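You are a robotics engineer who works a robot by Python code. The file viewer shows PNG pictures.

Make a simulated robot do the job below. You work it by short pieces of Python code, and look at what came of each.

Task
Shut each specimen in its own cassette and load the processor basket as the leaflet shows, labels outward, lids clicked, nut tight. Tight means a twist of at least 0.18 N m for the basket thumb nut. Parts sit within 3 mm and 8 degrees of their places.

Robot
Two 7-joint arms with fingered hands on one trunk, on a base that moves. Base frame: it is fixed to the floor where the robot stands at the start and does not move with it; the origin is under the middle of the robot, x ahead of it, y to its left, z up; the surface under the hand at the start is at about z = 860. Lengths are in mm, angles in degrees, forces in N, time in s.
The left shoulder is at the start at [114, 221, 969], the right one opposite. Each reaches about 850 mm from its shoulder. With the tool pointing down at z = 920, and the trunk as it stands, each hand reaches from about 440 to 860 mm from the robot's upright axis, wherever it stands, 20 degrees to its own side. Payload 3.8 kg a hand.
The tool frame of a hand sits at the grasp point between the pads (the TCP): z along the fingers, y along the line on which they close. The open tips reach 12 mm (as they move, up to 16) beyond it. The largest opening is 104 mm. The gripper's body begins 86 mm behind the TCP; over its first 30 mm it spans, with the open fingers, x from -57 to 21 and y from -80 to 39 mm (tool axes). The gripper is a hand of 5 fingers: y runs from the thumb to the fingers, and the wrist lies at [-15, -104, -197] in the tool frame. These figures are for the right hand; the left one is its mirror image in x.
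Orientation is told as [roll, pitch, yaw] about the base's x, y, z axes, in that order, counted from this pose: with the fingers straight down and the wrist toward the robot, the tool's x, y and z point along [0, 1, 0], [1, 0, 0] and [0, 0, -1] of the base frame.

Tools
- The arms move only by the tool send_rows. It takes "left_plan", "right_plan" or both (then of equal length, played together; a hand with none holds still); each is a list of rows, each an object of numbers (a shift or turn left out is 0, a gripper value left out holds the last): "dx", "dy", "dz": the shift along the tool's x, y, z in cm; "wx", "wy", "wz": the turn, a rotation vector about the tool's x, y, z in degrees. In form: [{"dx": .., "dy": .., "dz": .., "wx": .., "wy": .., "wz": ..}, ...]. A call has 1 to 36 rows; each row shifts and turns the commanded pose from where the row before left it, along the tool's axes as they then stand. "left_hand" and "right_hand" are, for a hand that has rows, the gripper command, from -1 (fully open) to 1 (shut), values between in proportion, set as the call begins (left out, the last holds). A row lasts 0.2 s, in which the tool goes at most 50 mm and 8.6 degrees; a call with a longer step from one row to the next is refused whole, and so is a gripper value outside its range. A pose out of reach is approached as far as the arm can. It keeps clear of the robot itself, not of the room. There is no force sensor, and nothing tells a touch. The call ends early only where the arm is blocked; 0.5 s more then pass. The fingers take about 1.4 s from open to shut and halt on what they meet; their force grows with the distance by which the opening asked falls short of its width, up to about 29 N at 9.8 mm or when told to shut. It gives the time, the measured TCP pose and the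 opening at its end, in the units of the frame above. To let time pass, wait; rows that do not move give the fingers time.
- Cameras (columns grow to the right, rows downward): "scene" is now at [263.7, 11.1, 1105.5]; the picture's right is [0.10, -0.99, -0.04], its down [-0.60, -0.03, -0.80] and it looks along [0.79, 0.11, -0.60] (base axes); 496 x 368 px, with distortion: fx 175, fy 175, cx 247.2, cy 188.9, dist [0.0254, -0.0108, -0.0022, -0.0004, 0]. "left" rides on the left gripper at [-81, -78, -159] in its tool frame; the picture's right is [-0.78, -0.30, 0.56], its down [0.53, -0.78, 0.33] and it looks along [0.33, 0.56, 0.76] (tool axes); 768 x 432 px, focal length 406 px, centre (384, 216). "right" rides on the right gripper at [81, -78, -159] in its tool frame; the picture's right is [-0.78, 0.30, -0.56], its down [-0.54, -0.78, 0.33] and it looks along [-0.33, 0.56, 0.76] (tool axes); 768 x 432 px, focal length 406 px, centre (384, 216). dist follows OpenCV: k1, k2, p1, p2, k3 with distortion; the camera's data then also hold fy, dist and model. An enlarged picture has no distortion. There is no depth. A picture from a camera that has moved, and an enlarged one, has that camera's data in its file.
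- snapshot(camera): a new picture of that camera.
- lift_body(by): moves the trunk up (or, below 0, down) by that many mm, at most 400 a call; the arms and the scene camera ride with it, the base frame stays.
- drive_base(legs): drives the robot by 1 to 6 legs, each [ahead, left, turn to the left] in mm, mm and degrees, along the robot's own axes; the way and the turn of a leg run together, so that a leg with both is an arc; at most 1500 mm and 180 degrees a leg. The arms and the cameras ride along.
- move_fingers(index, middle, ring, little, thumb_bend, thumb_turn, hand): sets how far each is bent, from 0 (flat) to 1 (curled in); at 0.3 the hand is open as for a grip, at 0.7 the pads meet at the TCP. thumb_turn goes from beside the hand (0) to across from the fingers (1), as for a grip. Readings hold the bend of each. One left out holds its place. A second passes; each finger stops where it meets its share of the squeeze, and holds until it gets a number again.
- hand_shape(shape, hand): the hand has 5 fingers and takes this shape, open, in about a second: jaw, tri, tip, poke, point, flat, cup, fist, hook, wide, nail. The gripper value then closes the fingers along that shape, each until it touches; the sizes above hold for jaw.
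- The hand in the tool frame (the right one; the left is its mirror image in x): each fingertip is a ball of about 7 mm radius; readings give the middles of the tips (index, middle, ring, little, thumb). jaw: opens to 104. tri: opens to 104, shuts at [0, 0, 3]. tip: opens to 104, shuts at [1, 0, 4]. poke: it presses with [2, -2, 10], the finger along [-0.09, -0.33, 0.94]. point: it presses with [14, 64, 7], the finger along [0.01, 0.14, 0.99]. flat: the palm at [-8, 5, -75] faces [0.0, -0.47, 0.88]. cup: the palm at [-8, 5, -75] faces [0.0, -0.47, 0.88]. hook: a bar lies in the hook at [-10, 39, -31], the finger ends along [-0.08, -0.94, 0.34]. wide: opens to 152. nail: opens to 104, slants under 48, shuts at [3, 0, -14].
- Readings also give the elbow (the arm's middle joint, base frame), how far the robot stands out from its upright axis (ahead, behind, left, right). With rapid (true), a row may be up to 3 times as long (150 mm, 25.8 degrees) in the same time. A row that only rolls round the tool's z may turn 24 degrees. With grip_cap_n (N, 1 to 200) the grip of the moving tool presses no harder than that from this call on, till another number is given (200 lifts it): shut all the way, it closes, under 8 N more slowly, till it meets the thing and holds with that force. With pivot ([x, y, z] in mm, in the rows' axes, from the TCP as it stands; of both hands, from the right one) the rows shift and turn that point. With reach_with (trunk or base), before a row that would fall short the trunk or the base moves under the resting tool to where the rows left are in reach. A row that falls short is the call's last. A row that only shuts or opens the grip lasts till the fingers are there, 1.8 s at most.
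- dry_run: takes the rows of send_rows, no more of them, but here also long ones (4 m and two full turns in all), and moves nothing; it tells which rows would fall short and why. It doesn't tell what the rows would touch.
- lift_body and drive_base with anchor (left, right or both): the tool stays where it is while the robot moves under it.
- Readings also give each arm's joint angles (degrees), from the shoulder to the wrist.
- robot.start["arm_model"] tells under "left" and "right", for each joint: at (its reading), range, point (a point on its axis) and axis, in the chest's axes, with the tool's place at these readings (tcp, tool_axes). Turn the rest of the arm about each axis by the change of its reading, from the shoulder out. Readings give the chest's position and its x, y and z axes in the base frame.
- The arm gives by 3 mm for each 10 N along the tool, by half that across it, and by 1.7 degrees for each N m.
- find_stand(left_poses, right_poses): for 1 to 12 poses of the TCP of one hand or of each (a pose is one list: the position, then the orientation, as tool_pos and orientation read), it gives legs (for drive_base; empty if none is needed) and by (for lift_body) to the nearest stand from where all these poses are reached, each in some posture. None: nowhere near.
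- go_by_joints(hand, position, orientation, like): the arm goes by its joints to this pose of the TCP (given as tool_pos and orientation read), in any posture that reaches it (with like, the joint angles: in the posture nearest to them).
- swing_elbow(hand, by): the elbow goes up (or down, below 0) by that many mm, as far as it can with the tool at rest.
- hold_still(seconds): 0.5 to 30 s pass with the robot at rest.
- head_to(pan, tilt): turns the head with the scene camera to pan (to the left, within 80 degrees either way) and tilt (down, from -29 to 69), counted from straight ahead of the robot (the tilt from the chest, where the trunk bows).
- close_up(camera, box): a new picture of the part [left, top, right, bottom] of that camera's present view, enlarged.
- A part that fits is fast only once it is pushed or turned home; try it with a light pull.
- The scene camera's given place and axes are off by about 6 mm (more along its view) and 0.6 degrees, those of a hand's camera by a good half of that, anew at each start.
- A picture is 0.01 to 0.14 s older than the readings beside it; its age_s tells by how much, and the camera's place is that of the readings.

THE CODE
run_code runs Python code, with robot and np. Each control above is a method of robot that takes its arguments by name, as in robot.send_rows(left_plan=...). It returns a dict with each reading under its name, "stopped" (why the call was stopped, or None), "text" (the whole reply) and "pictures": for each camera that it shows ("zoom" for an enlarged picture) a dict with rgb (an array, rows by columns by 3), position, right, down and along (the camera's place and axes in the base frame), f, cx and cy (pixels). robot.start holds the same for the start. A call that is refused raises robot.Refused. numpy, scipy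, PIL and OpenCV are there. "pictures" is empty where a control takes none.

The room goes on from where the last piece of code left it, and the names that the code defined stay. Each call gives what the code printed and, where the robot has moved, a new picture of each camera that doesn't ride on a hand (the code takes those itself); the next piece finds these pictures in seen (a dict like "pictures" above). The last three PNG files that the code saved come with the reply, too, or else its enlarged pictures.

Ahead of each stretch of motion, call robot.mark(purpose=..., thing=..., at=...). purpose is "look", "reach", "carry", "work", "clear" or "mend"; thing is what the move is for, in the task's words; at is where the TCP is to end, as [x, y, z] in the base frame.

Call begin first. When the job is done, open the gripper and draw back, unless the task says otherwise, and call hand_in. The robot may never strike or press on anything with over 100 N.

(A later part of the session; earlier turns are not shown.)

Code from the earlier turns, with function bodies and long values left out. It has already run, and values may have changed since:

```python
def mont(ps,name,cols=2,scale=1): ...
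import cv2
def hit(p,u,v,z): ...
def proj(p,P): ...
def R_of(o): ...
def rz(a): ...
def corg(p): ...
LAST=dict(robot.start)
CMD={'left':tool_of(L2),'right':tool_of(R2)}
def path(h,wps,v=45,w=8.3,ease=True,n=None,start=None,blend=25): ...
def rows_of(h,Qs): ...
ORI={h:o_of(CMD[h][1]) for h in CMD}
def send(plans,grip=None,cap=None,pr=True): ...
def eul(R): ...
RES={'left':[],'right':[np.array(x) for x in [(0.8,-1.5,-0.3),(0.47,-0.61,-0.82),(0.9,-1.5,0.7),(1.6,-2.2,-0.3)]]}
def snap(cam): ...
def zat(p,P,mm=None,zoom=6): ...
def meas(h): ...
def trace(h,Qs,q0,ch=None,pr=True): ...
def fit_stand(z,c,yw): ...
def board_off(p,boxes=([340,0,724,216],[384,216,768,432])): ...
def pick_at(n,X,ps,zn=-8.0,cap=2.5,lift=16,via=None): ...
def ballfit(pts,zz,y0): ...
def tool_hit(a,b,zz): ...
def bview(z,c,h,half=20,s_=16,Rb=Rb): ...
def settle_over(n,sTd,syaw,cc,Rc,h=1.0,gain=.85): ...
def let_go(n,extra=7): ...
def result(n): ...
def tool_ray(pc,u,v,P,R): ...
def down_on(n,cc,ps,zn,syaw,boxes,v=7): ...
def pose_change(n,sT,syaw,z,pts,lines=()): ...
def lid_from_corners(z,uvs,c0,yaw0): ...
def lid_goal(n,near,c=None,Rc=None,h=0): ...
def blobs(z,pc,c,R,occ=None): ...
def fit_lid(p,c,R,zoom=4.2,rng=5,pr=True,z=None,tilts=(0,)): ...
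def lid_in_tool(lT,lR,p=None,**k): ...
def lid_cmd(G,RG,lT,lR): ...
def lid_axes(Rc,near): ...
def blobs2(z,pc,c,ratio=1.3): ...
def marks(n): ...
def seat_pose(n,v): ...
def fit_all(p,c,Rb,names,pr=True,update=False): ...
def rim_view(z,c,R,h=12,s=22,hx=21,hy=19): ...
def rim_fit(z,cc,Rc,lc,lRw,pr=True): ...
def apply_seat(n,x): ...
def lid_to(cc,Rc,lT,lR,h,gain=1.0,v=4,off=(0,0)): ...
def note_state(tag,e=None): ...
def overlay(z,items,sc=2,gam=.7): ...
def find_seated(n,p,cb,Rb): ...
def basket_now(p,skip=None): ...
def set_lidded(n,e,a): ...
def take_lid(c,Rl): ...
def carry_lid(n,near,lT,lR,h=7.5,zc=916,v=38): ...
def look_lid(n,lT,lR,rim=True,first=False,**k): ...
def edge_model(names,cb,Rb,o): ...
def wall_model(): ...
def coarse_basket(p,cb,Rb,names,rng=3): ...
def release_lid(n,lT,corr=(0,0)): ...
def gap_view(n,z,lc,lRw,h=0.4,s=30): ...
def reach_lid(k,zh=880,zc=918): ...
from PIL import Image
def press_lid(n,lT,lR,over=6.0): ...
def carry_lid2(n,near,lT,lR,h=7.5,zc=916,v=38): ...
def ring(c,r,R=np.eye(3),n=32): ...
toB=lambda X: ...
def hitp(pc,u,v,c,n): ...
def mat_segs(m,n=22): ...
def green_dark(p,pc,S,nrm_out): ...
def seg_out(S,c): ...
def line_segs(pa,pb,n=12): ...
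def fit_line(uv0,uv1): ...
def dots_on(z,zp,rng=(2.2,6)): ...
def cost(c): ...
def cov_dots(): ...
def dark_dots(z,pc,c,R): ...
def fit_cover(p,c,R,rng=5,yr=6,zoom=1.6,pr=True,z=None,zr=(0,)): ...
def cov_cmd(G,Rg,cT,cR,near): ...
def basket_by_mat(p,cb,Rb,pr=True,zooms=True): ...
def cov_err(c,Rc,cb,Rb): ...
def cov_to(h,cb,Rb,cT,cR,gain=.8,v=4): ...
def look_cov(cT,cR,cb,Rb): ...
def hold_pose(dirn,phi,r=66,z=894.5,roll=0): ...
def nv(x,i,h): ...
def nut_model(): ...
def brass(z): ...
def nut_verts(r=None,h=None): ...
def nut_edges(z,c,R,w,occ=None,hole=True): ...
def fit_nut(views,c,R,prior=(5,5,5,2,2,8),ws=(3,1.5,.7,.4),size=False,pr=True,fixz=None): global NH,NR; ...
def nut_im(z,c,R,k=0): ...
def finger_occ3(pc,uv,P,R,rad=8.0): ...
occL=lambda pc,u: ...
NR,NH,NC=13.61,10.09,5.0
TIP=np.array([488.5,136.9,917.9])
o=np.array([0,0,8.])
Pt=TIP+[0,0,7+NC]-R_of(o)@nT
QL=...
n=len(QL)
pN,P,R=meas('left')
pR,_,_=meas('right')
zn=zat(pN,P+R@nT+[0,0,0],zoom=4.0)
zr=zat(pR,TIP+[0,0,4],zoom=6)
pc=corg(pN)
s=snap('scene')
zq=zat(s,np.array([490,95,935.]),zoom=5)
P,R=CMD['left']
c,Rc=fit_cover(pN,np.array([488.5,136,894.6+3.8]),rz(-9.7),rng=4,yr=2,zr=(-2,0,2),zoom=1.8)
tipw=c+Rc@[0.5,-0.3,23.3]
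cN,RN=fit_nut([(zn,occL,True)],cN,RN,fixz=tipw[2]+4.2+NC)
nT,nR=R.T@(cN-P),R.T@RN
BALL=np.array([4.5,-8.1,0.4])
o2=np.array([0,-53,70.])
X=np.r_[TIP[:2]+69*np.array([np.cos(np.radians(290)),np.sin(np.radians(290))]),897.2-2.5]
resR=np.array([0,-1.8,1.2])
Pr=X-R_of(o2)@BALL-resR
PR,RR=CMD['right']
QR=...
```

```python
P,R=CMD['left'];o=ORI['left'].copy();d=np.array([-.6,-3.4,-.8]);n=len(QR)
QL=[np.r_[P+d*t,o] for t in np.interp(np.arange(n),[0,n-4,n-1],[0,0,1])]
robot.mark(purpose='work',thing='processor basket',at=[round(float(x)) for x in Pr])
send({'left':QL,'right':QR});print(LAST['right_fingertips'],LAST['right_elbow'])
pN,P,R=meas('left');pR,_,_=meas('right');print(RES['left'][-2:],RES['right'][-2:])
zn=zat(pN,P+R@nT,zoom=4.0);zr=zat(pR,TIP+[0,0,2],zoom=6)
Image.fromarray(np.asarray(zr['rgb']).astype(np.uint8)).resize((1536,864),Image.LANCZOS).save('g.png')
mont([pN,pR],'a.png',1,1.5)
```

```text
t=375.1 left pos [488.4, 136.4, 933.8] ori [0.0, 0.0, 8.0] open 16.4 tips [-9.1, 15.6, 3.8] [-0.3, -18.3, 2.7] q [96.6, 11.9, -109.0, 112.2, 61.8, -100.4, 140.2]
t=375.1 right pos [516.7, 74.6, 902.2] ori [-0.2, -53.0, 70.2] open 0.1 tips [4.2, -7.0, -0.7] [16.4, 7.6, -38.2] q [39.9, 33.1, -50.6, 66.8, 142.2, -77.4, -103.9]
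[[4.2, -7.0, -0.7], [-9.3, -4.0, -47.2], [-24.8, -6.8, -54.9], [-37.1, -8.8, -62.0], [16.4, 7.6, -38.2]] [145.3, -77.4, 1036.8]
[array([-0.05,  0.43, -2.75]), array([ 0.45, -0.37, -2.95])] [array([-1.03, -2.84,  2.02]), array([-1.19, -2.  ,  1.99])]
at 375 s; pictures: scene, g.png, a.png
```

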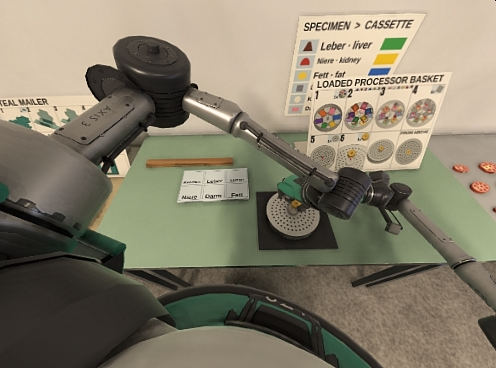

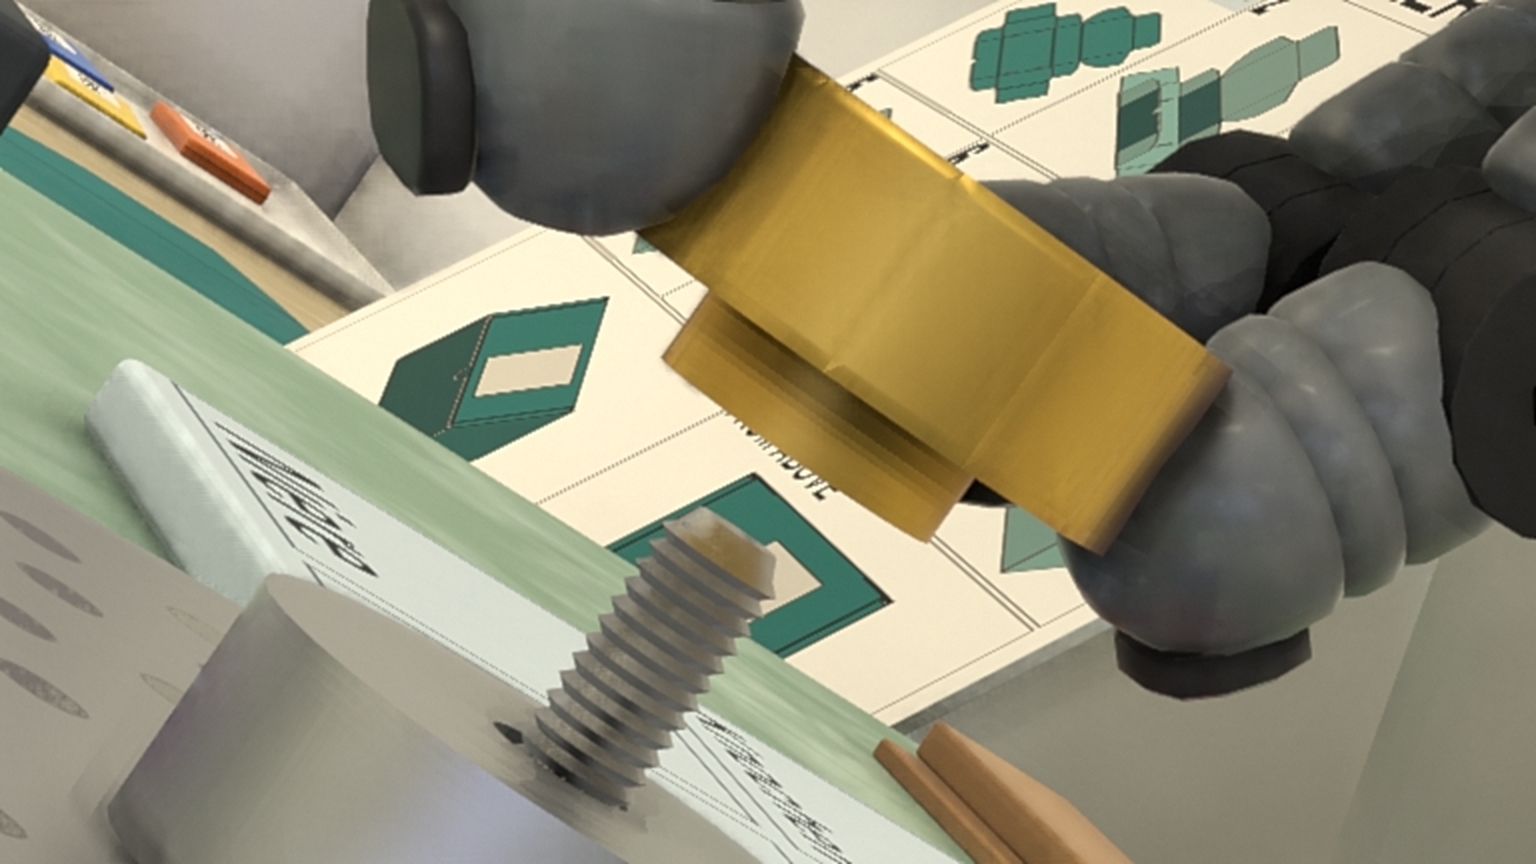

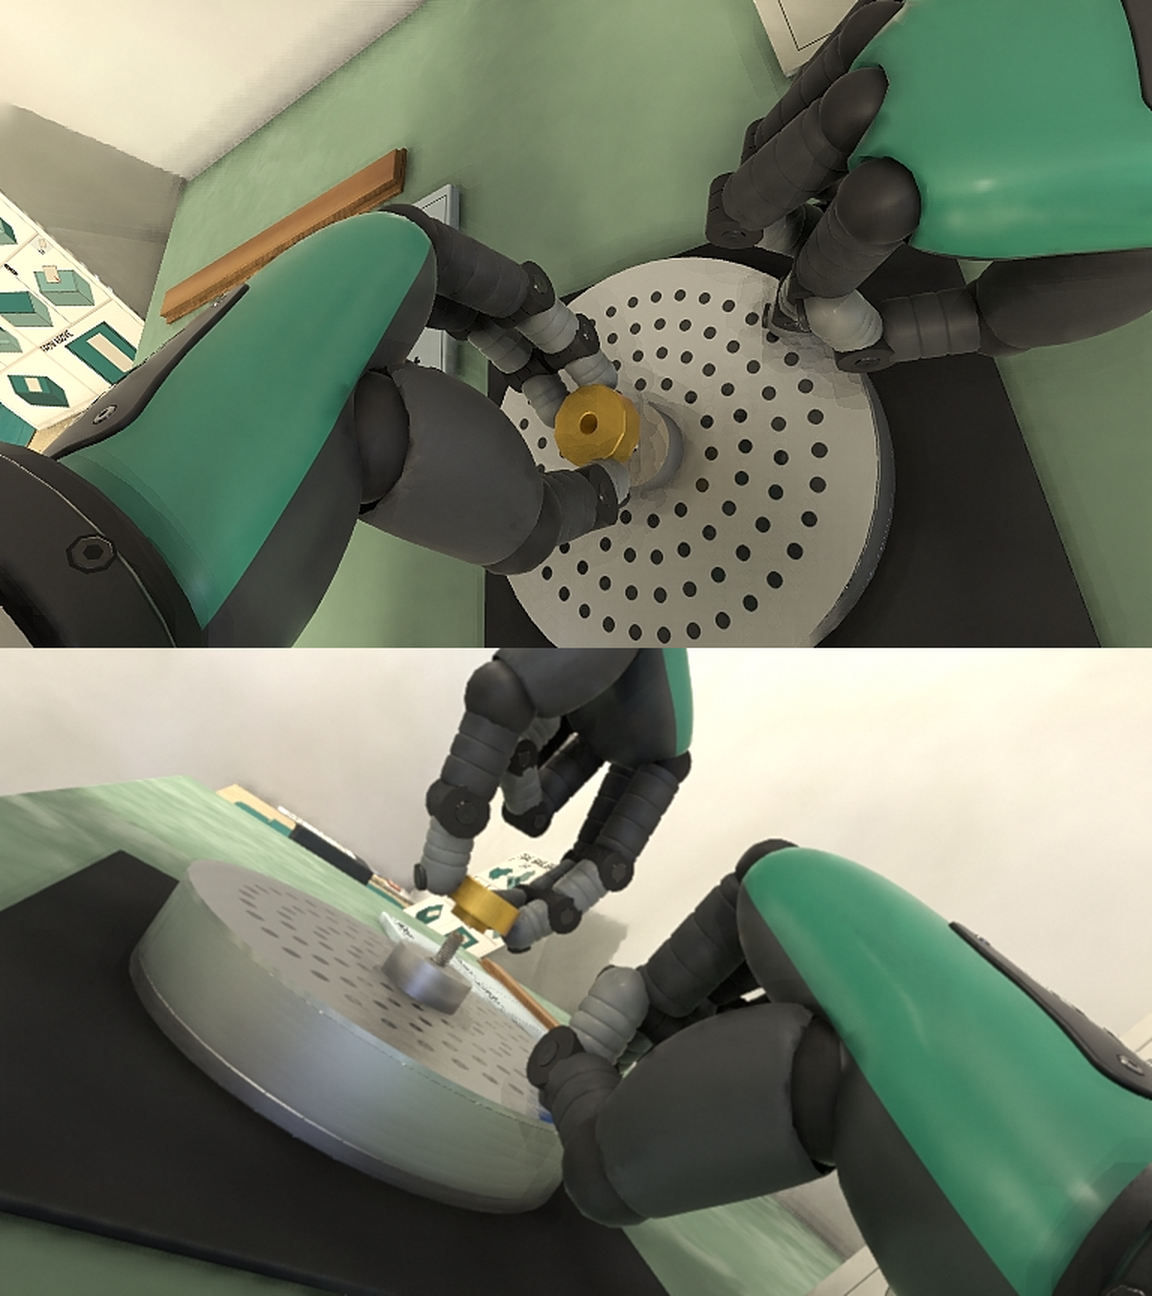

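```python
NC=4.0;NR,NH=13.66,10.1
def side(p,s=24,hx=26,z0=900,z1=944):
    z=zat(p,TIP+[0,0,2],zoom=5);pc=corg(z);v=(TIP-pc['position'])*[1,1,0];v/=np.linalg.norm(v);ex=np.array([v[1],-v[0],0])
    jj,ii=np.meshgrid(np.arange(2*hx*s),np.arange((z1-z0)*s));X=np.r_[TIP[:2],0]+(jj/s-hx)[...,None]*ex+(z1-ii/s)[...,None]*np.array([0,0,1.])
    uv=proj(pc,X).astype(np.float32);im=cv2.remap(np.asarray(z['rgb']).astype(np.uint8),uv[...,0],uv[...,1],cv2.INTER_CUBIC);raw=im.copy()
    for zz_ in range(z0,z1):
        i=(z1-zz_)*s;cv2.line(im,(0,i),(14 if zz_%5 else 30,i),(255,0,0),1)
        if zz_%5==0: cv2.putText(im,str(zz_),(34,i+5),0,.5,(255,0,0),1)
    for x in range(-hx,hx):
        j=(x+hx)*s;cv2.line(im,(j,0),(j,14 if x%5 else 30),(255,0,0),1)
    side.ex=ex;side.v=v;side.raw=raw;side.cam=pc['position'];return im
im=side(pR);Image.fromarray(im).save('h.png');print(side.v,side.cam)
P,R=CMD['left']
c,Rc=fit_cover(pN,np.array([488,133.9,897.4]),rz(-9.7),rng=3,yr=2,zr=(-2,0,2),zoom=1.8)
tipw=c+Rc@[0.55,-0.45,23.3]
cN,RN=fit_nut([(zn,occL,True)],P+R@nT,rz(eul(R@nR)[2]),fixz=tipw[2]+4.2+NC,prior=(5,5,5,.7,.7,8));nT,nR=R.T@(cN-P),R.T@RN
d=cN-RN[:,2]*NC-tipw;print('in tool',nT,'collar from tip',np.round(d,2),'side lateral',d@side.ex,'along',d@side.v)
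Image.fromarray(nut_im(zn,cN,RN)).save('g.png')
```

```text
[ 0.48  0.88 -0.  ] [384.94 -54.82 930.52]
cover dots 63 of 63 rms px 0.13 at [488.38 135.17 896.23] [-0.04  0.06 -9.7 ]
nut [488.53 133.92 927.73] [  0.67   1.46 -16.84] sd [0.08 0.07 0.02 0.5  0.54 0.98] n [(51, 24)] med 0.06 inl 0.69
in tool [-2.9   0.18  9.02] collar from tip [-0.42 -0.65  4.2 ] side lateral -0.062082305658601726 along -0.7725920007121212
at 375 s; pictures: h.png, g.png
```

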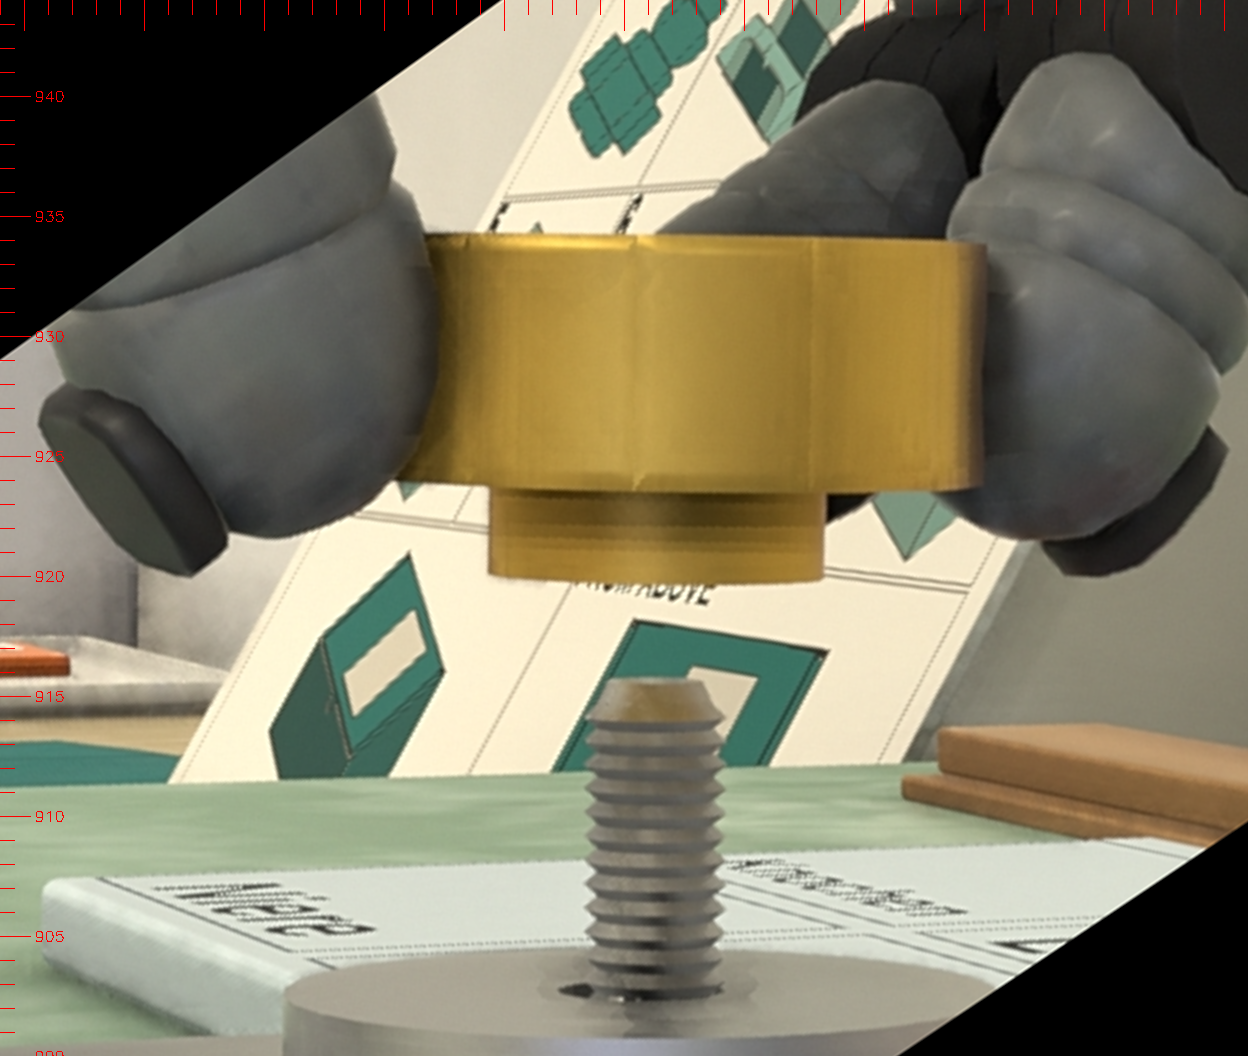

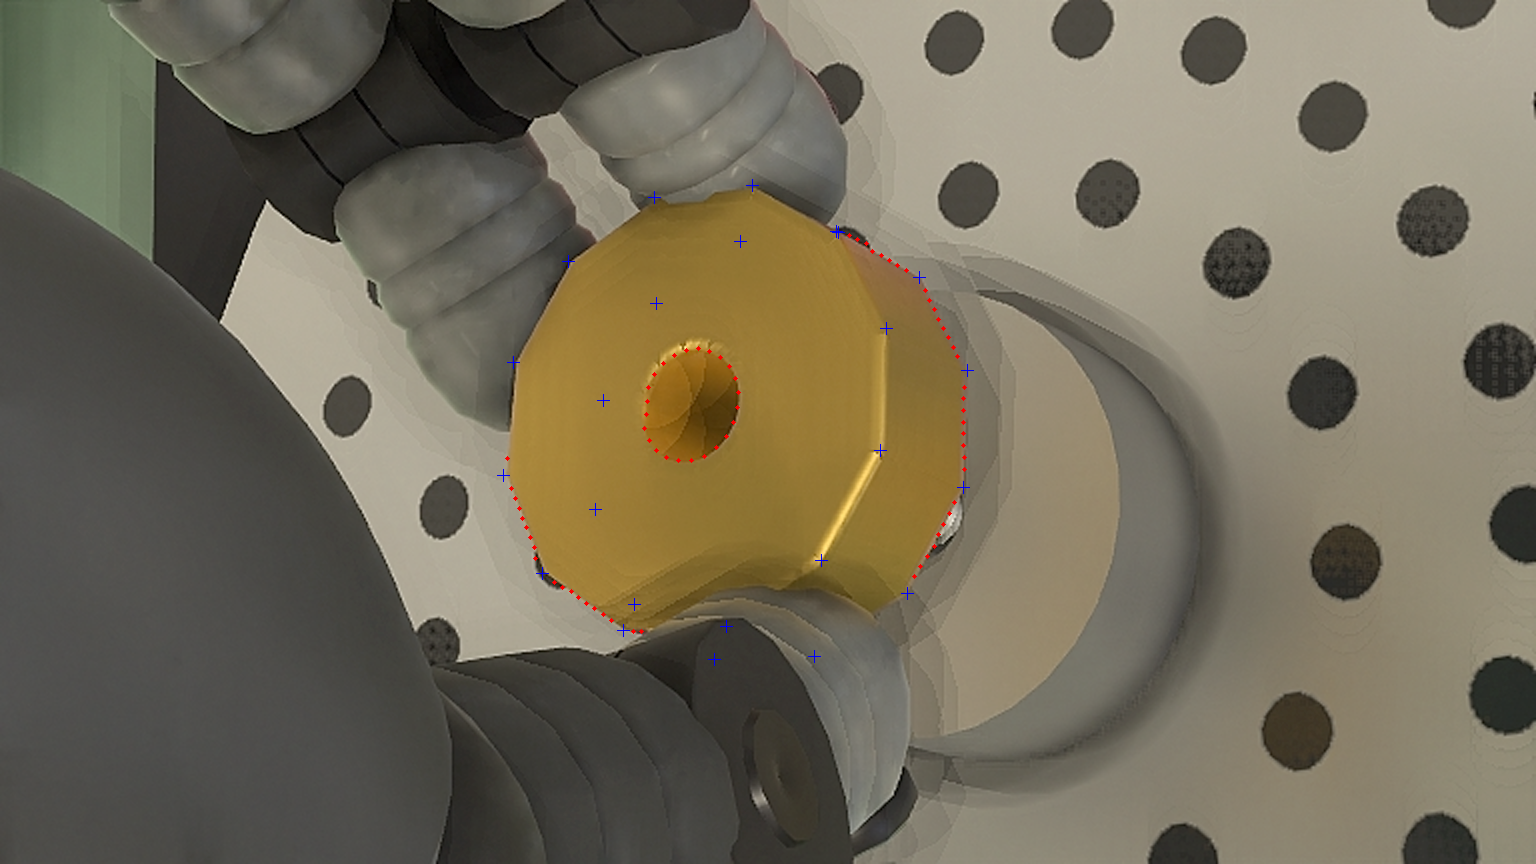

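```python
pc=corg(zn)
uk=proj(pc,c+Rc@[0.45,-0.35,12]);uh=proj(pc,cN+RN[:,2]*NH)
for zt in (-1.4,-1.9,-2.4):
    Xh=hit(pc,*uh,P[2]-zt);Xk=hit(pc,*uk,P[2]-zt-31.4);d=Xh-Xk
    print(zt,'nut top from stud axis',np.round(d,2),'lateral',round(d@side.ex,2),'along',round(d@side.v,2),'in tool',np.round(R.T@(Xh-P),2))
Xh=hit(pc,*uh,P[2]+1.9);Xk=hit(pc,*uk,P[2]+1.9-31.4)
for z_ in (8.1,):
    c_,R_=fit_nut([(zn,occL,True)],Xh-[0,0,10],rz(eul(RN)[2]),fixz=P[2]-z_,prior=(5,5,5,5,5,8),size=True);print(NR,NH)
```

```text
-1.4 nut top from stud axis [-0.72 -1.92 31.4 ] lateral 0.28 along -2.03 in tool [-3.28  0.2  -1.4 ]
-1.9 nut top from stud axis [-0.75 -1.96 31.4 ] lateral 0.27 along -2.08 in tool [-3.53 -0.06 -1.9 ]
-2.4 nut top from stud axis [-0.79 -2.   31.4 ] lateral 0.26 along -2.13 in tool [-3.78 -0.32 -2.4 ]
nut [488.25 133.4  928.65] [  0.66   0.3  -17.62] sd [0.14 0.1  0.02 0.73 1.3  1.09] n [(44, 22)] med 0.036 inl 0.88
13.48525244691726 9.966260154818366
at 375 s; pictures: none, as the robot has not moved
```

```python
nT=np.array([-3.45,0.0,8.1]);nR=R.T@R_
def side_meas(p):
    im=side(p);raw=side.raw.astype(float);M=((raw[...,0]+raw[...,1])/2-raw[...,2])/(raw.mean(-1)+15)>.42
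    M=cv2.morphologyEx(M.astype(np.uint8),cv2.MORPH_OPEN,np.ones((7,7),np.uint8));k,lab,st,ce=cv2.connectedComponentsWithStats(M)
    i=max(range(1,k),key=lambda i:st[i,4]*(abs(ce[i,0]/24-26)<10));M=lab==i
    cols=[np.nonzero(M[:,j])[0] for j in range(int(22*24),int(33*24),12)];cols=[c_ for c_ in cols if len(c_)>48]
    top=944-np.median([c_[0] for c_ in cols])/24;bot=944-np.median([c_[-1] for c_ in cols])/24
    rows=[np.nonzero(M[i])[0] for i in range(int((944-bot-2.2)*24),int((944-bot-1.0)*24))];xc=np.median([(r_[0]+r_[-1])/2 for r_ in rows if len(r_)])/24-26
    print(f'side: nut top {top:.2f} collar bottom {bot:.2f} centre {xc:.2f}');side_meas.im=im;return top,bot,xc
KN=902.6
def look_nut(nT,nR,cov=None):
    p,P,R=meas('left');pr_,_,_=meas('right');top,bot,xc=side_meas(pr_)
    c,Rc=fit_cover(p,look_nut.c,look_nut.Rc,rng=4,yr=3,zr=(-2,0,2),zoom=1.8);look_nut.c,look_nut.Rc=c,Rc
    z=zat(p,P+R@nT,zoom=4.0);cN,RN=fit_nut([(z,occL,True)],P+R@nT,R@nR,fixz=c[2]+11.2+(top-KN)-NH,prior=(5,5,5,1,1,10))
    d=cN-(c+Rc@[0.45,-0.35,12]);nT,nR=R.T@(cN-P),R.T@RN
    print('nut in tool',np.round(nT,2),'turn in tool',round(eul(RN)[2]-ORI['left'][2],1),'from stud axis',np.round(d[:2],2),'gap to knob',round(bot-KN,2))
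    look_nut.im=nut_im(z,cN,RN);look_nut.p=p;look_nut.pr=pr_;look_nut.cN=cN;look_nut.RN=RN;return nT,nR,d,bot-KN
look_nut.c,look_nut.Rc=c,Rc
robot.mark(purpose='carry',thing='basket thumb nut',at=[489,140,922])
P,R=CMD['left'];o=ORI['left'].copy()
send({'left':[np.r_[P+[.55,1.45,-1.2],o],np.r_[P+[.6,1.55,-2.8],o]]})
nT,nR,d,gap=look_nut(nT,nR)
Image.fromarray(side_meas.im).save('a.png')
```

```text
t=376.0 left pos [489.6, 139.1, 932.0] ori [0.0, 0.0, 8.0] open 16.4 tips [-9.1, 15.6, 3.8] [-0.3, -18.3, 2.7] q [96.5, 12.1, -109.2, 112.5, 61.5, -100.3, 140.4]
side: nut top 933.62 collar bottom 919.29 centre 0.71
cover dots 62 of 62 rms px 0.13 at [488.63 134.84 895.18] [-0.03  0.07 -9.72]
nut [488.29 134.19 927.44] [  1.03   1.   -18.48] sd [0.1  0.09 0.02 0.64 0.7  1.08] n [(44, 22)] med 0.067 inl 0.7
nut in tool [-4.06 -0.84  6.51] turn in tool -26.5 from stud axis [-0.74 -0.24] gap to knob 16.69
at 376 s; pictures: scene, a.png
```

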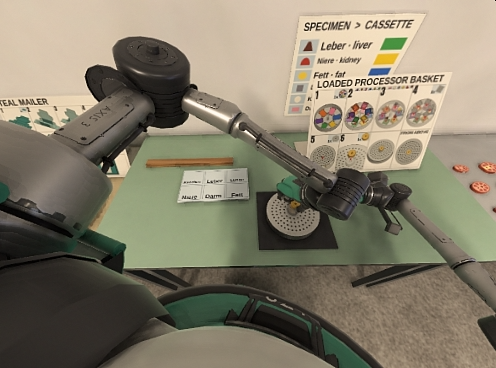

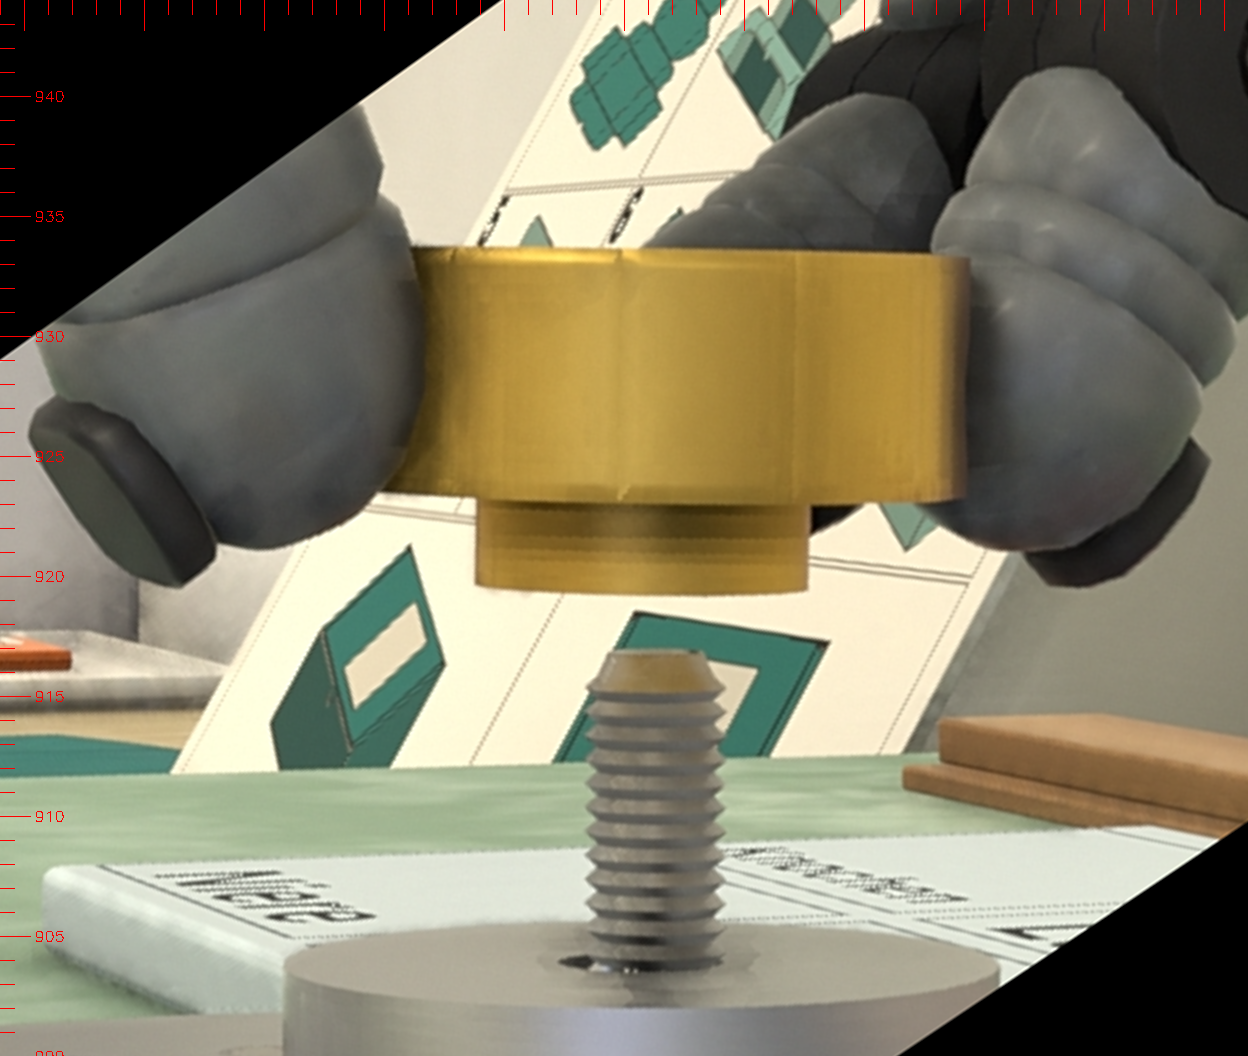

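```python
def side(p,s=24,hx=26,z0=890,z1=938):
    z=zat(p,TIP+[0,0,-4],zoom=4.4);pc=corg(z);v=np.array([.4752,.8799,0]);ex=np.array([v[1],-v[0],0])
    jj,ii=np.meshgrid(np.arange(2*hx*s),np.arange((z1-z0)*s));X=np.r_[TIP[:2],0]+(jj/s-hx)[...,None]*ex+(z1-ii/s)[...,None]*np.array([0,0,1.])
    uv=proj(pc,X).astype(np.float32);side.ex=ex;side.v=v
    return cv2.remap(np.asarray(z['rgb']).astype(np.uint8),uv[...,0],uv[...,1],cv2.INTER_CUBIC)
SREF=side(look_nut.pr);KN=903.87
def gmag(im):
    g=cv2.GaussianBlur(im.astype(np.float32).mean(-1),(0,0),2);return np.sqrt(np.hypot(cv2.Sobel(g,5,1,0),cv2.Sobel(g,5,0,1)))
def side_meas(p):
    raw=side(p);i0,i1,j0,j1=int((938-902.8)*24),int((938-894)*24),240,900
    m=cv2.matchTemplate(gmag(raw)[i0-70:i1+70,j0-120:j1+120],gmag(SREF)[i0:i1,j0:j1],cv2.TM_CCOEFF_NORMED);_,sc,_,(dj,di)=cv2.minMaxLoc(m);dj-=120;di-=70
    raw=cv2.warpAffine(raw,np.float32([[1,0,-dj],[0,1,-di]]),raw.shape[1::-1]);im=raw.copy();raw=raw.astype(float)
    M=((raw[...,0]+raw[...,1])/2-raw[...,2])/(raw.mean(-1)+15)>.42
    M=cv2.morphologyEx(M.astype(np.uint8),cv2.MORPH_OPEN,np.ones((7,7),np.uint8));k,lab,st,ce=cv2.connectedComponentsWithStats(M)
    i=max(range(1,k),key=lambda i:st[i,4]*(abs(ce[i,0]/24-27)<12));M=lab==i
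    cols=[np.nonzero(M[:,j])[0] for j in range(int(22*24),int(33*24),12)];cols=[c_ for c_ in cols if len(c_)>24]
    top=938-np.median([c_[0] for c_ in cols])/24;bot=938-np.median([c_[-1] for c_ in cols])/24
    rows=[np.nonzero(M[i])[0] for i in range(int((938-bot-2.6)*24),int((938-bot-1.4)*24))];xc=np.median([(r_[0]+r_[-1])/2 for r_ in rows if len(r_)])/24-655/24
    for h_ in range(0,32):
        i=int(round((938-KN-h_)*24));cv2.line(im,(0,i),(14 if h_%5 else 30,i),(255,0,0),1)
        if h_%5==0: cv2.putText(im,str(h_),(34,i+5),0,.6,(255,0,0),2)
    cv2.line(im,(655,0),(655,60),(255,0,0),1)
    print(f'side (shift {dj/24:.1f},{-di/24:.1f} score {sc:.2f}): nut top {top-KN:.2f} collar bottom {bot-KN:.2f} off axis {xc:.2f}');side_meas.im=im;return top,bot,xc
side_meas(look_nut.pr)
nT=np.array([-3.45,-0.1,7.9])
P,R=CMD['left'];o=ORI['left'].copy()
send({'left':[np.r_[P+[.3,-.3,-2],o],np.r_[P+[.3,-.3,-4.2],o],np.r_[P+[.3,-.3,-6.5],o]]})
nT,nR,d,gap=look_nut(nT,nR)
Image.fromarray(side_meas.im).save('h.png');print(RES['left'][-2:],LAST['left_fingertips'])
```

```text
side (shift 0.0,0.0 score 0.93): nut top 29.80 collar bottom 15.42 off axis -0.58
t=376.9 left pos [489.1, 138.6, 925.6] ori [0.0, 0.0, 8.0] open 16.5 tips [-9.5, 15.9, 5.3] [-0.3, -18.3, 2.7] q [95.8, 11.8, -109.7, 112.0, 60.9, -100.0, 140.7]
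side (shift 0.2,1.4 score 0.86): nut top 23.55 collar bottom 9.17 off axis -0.38
cover dots 60 of 60 rms px 0.14 at [489.09 135.16 894.73] [-0.07  0.04 -9.73]
nut [489.31 134.77 919.51] [  1.54   0.04 -18.09] sd [0.09 0.07 0.02 0.55 0.65 0.87] n [(42, 22)] med 0.017 inl 0.98
nut in tool [-3.28 -0.    7.94] turn in tool -26.1 from stud axis [-0.18  0.02] gap to knob 9.17
[array([-0.69,  0.95, -0.44]), array([ 0.25,  0.58, -1.85])] [[-9.5, 15.9, 5.3], [8.9, 14.1, 3.8], [25.1, -4.0, -65.2], [36.8, -6.0, -70.9], [-0.3, -18.3, 2.7]]
at 377 s; pictures: scene, h.png
```

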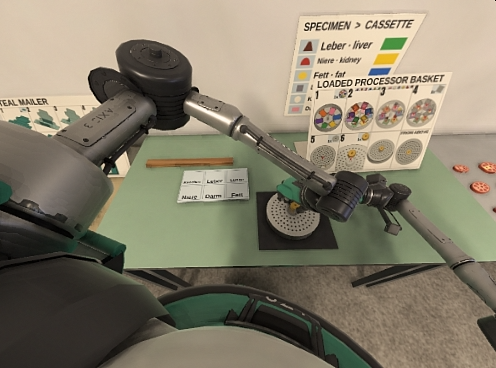

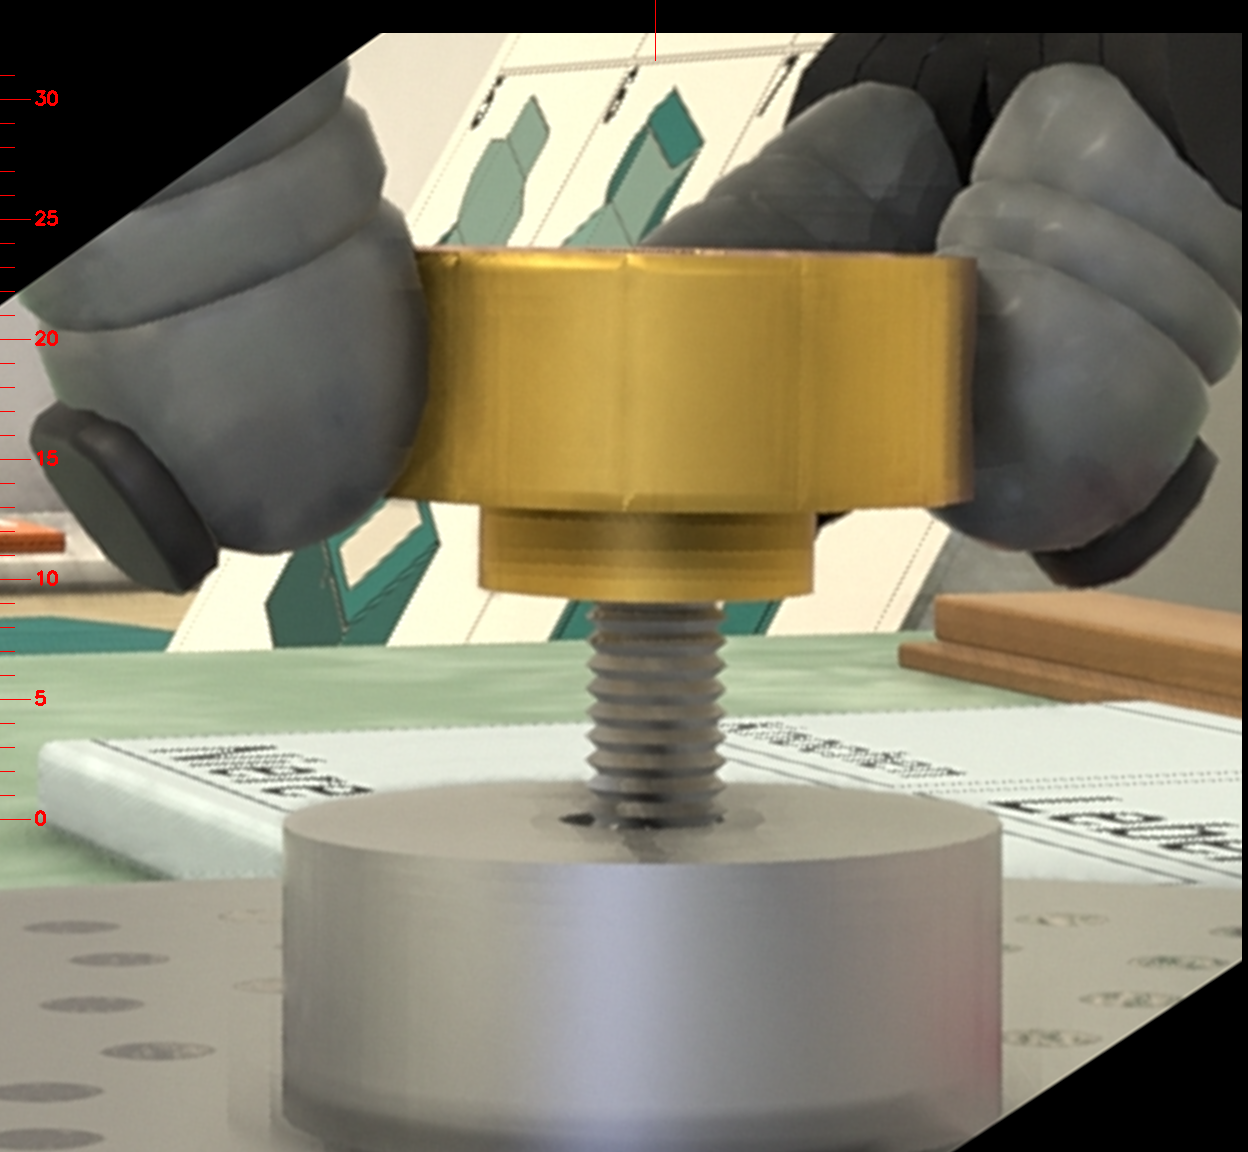

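```python
P,R=CMD['left'];o=ORI['left'].copy()
send({'left':[np.r_[P+[0,0,-2.5],o],np.r_[P+[0,0,-5],o]]})
nT,nR,d,gap=look_nut(nT,nR)
Image.fromarray(side_meas.im).save('g.png');print(RES['left'][-2:],LAST['left_fingertips'],RES['right'][-2:],LAST['right_fingertips'][0])
```

```text
t=377.7 left pos [490.9, 137.5, 920.6] ori [0.0, 0.0, 8.0] open 16.5 tips [-9.8, 15.9, 4.3] [-0.3, -18.3, 2.7] q [95.3, 11.8, -110.3, 111.8, 60.3, -99.6, 140.8]
side (shift 0.1,1.5 score 0.82): nut top 17.50 collar bottom 3.36 off axis 0.02
cover dots 59 of 59 rms px 0.15 at [488.57 134.65 895.4 ] [-0.04  0.04 -9.71]
nut [489.69 134.7  914.14] [  0.9   -2.44 -18.58] sd [0.1  0.07 0.02 0.58 0.73 0.9 ] n [(42, 22)] med 0.035 inl 0.91
nut in tool [-3.41  0.37  8.31] turn in tool -26.6 from stud axis [0.72 0.46] gap to knob 3.36
[array([1.  , 1.35, 0.13]), array([ 2.05, -0.52, -1.85])] [[-9.8, 15.9, 4.3], [8.9, 14.1, 3.8], [25.1, -4.0, -65.2], [36.8, -6.0, -70.9], [-0.3, -18.3, 2.7]] [array([-1.55, -3.48, -0.15]), array([-0.59, -1.7 ,  0.69])] [1.5, 0.3, 3.2]
at 378 s; pictures: scene, g.png
```

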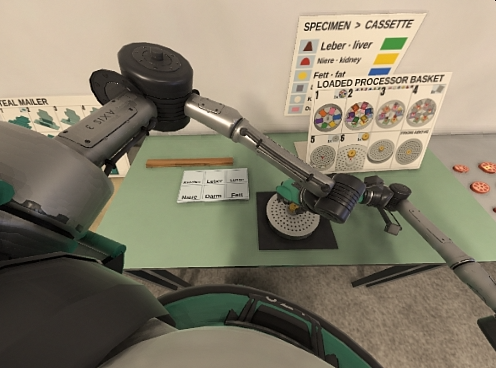

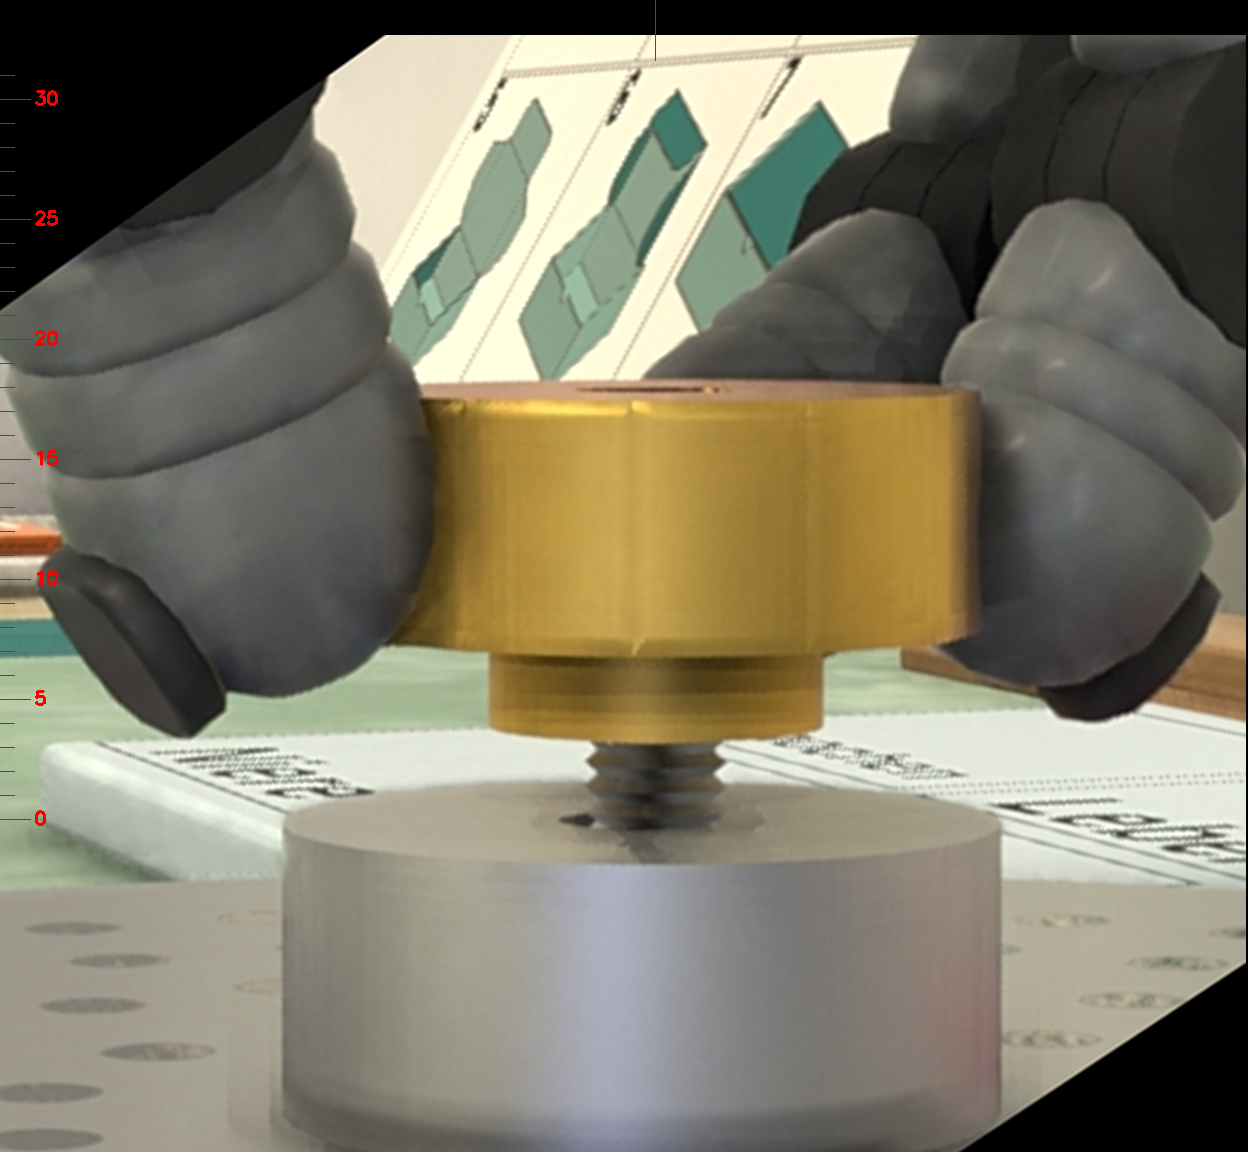

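```python
P,R=CMD['left'];AX=(P+R@[nT[0],nT[1],0])[:2]-np.array([.3,.2])
def turn_rows(y0,y1,z0,z1,piv,step=8.0,A0=None,A1=None):
    A0=AX if A0 is None else A0;A1=A0 if A1 is None else A1
    for m in range(1,99):
        wt=np.ones(m)
        if m>=3: wt[0]=.6;wt[-1]=.5
        if abs(y1-y0)/wt.sum()<=step: break
    u=np.cumsum(wt)/wt.sum();Q=[]
    for t in u:
        y=y0+(y1-y0)*t;A=A0+(A1-A0)*t;Q.append(np.r_[A-(R_of([0,0,y])@[piv[0],piv[1],0])[:2],z0+(z1-z0)*t,0,0,y])
    return Q
piv=nT[:2].copy();piv[1]=.2
Q=turn_rows(8,-62,P[2]-.6,P[2]-1.2,piv)
print(robot.dry_run(left_plan=rows_of('left',Q))['text'].split('\n')[0])
robot.mark(purpose='work',thing='basket thumb nut',at=[round(float(x)) for x in Q[-1][:3]])
send({'left':Q})
nT,nR,d,gap=look_nut(nT,nR)
mont([side_meas.im,cv2.resize(np.asarray(look_nut.pr['rgb']),None,fx=1.6,fy=1.6)],'a.png',2,.75);print(RES['left'][-2:],LAST['left_fingertips'],RES['right'][-2:],LAST['right_fingertips'][0])
```

```text
every row is in reach
t=380.1 left pos [492.9, 136.7, 919.0] ori [-0.1, -0.1, -62.1] open 17.2 tips [-9.4, 16.5, 4.8] [-0.3, -18.3, 2.7] q [106.9, 31.4, -124.3, 125.2, 40.4, -49.6, 85.4]
side (shift 0.5,1.3 score 0.83): nut top 17.30 collar bottom 3.19 off axis -0.47
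cover dots 60 of 60 rms px 0.15 at [488.12 135.68 894.89] [ 0.15  0.12 -9.61]
nut [489.26 134.5  913.42] [ -0.05  -1.6  -84.59] sd [0.09 0.08 0.02 0.59 0.67 1.02] n [(42, 24)] med 0.05 inl 0.8
nut in tool [-3.52  0.14  7.83] turn in tool -22.6 from stud axis [ 0.73 -0.73] gap to knob 3.19
[array([-1.13, -0.75, -0.01]), array([ 0.6 ,  0.43, -2.25])] [[-9.4, 16.5, 4.8], [8.9, 14.3, 3.4], [25.1, -4.0, -65.2], [36.8, -6.0, -70.9], [-0.3, -18.3, 2.7]] [array([-1.86, -3.08,  0.03]), array([-0.79, -1.3 ,  0.79])] [2.5, 1.4, 2.2]
at 380 s; pictures: scene, a.png
```

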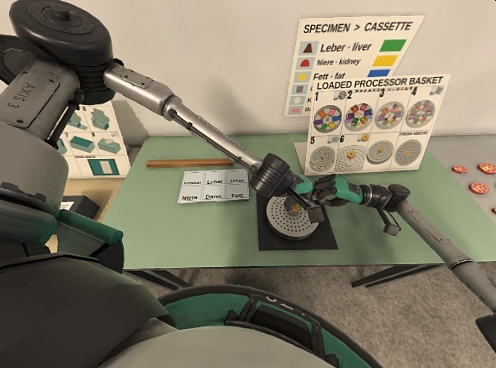

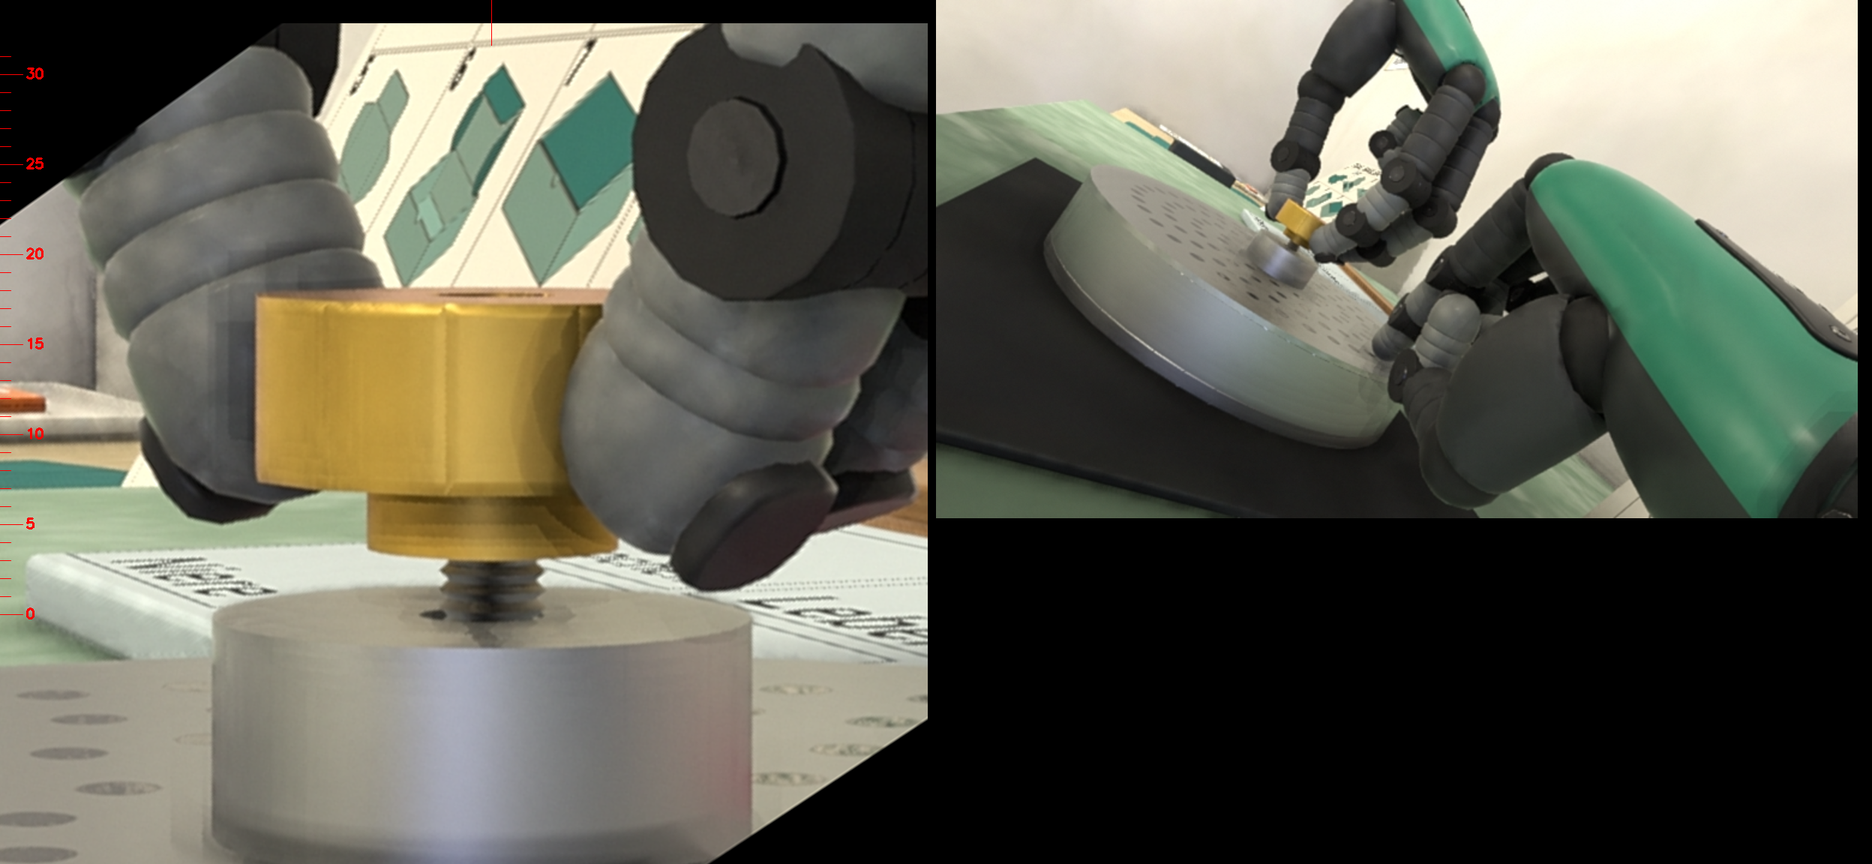

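```python
P,R=CMD['left']
Q=turn_rows(-62,-222,P[2],P[2]-.3,piv,step=8.4)
print(len(Q),robot.dry_run(left_plan=rows_of('left',Q))['text'].split('\n')[0])
send({'left':Q});print(LAST['left_elbow'])
look_nut.c=look_nut.c.copy()
nT,nR,d,gap=look_nut(nT,nR)
mont([side_meas.im,cv2.resize(np.asarray(look_nut.p['rgb']),None,fx=1.6,fy=1.6)],'h.png',2,.75);print(RES['left'][-2:],LAST['left_fingertips'],RES['right'][-2:],LAST['right_fingertips'][0])
```

```text
20 every row is in reach
t=384.6 left pos [487.3, 132.5, 918.3] ori [0.2, -0.2, 137.6] open 16.2 tips [-9.4, 16.5, 4.8] [-0.8, -17.4, 3.7] q [90.1, 7.0, -104.6, 71.1, 120.5, -98.2, -129.9]
[548.4, 365.8, 1202.0]
side (shift 0.8,1.0 score 0.83): nut top 16.75 collar bottom 2.65 off axis -0.02
cover dots 60 of 60 rms px 0.14 at [489.82 135.49 894.87] [ 0.17 -0.36 -9.45]
nut [489.12 134.67 912.86] [ -0.66   0.28 115.86] sd [0.1  0.05 0.02 0.46 0.71 0.93] n [(42, 18)] med 0.039 inl 0.97
nut in tool [-3.35  0.51  8.09] turn in tool 337.9 from stud axis [-1.01 -0.39] gap to knob 2.65
[array([0.6 , 1.62, 0.52]), array([ 0.04,  0.67, -2.65])] [[-9.4, 16.5, 4.8], [8.9, 13.7, 4.6], [25.1, -4.0, -65.2], [36.8, -6.0, -70.9], [-0.8, -17.4, 3.7]] [array([-2.34, -1.48,  1.2 ]), array([-1.29, -2.  ,  0.59])] [2.5, 1.4, 2.2]
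at 385 s; pictures: scene, h.png
```

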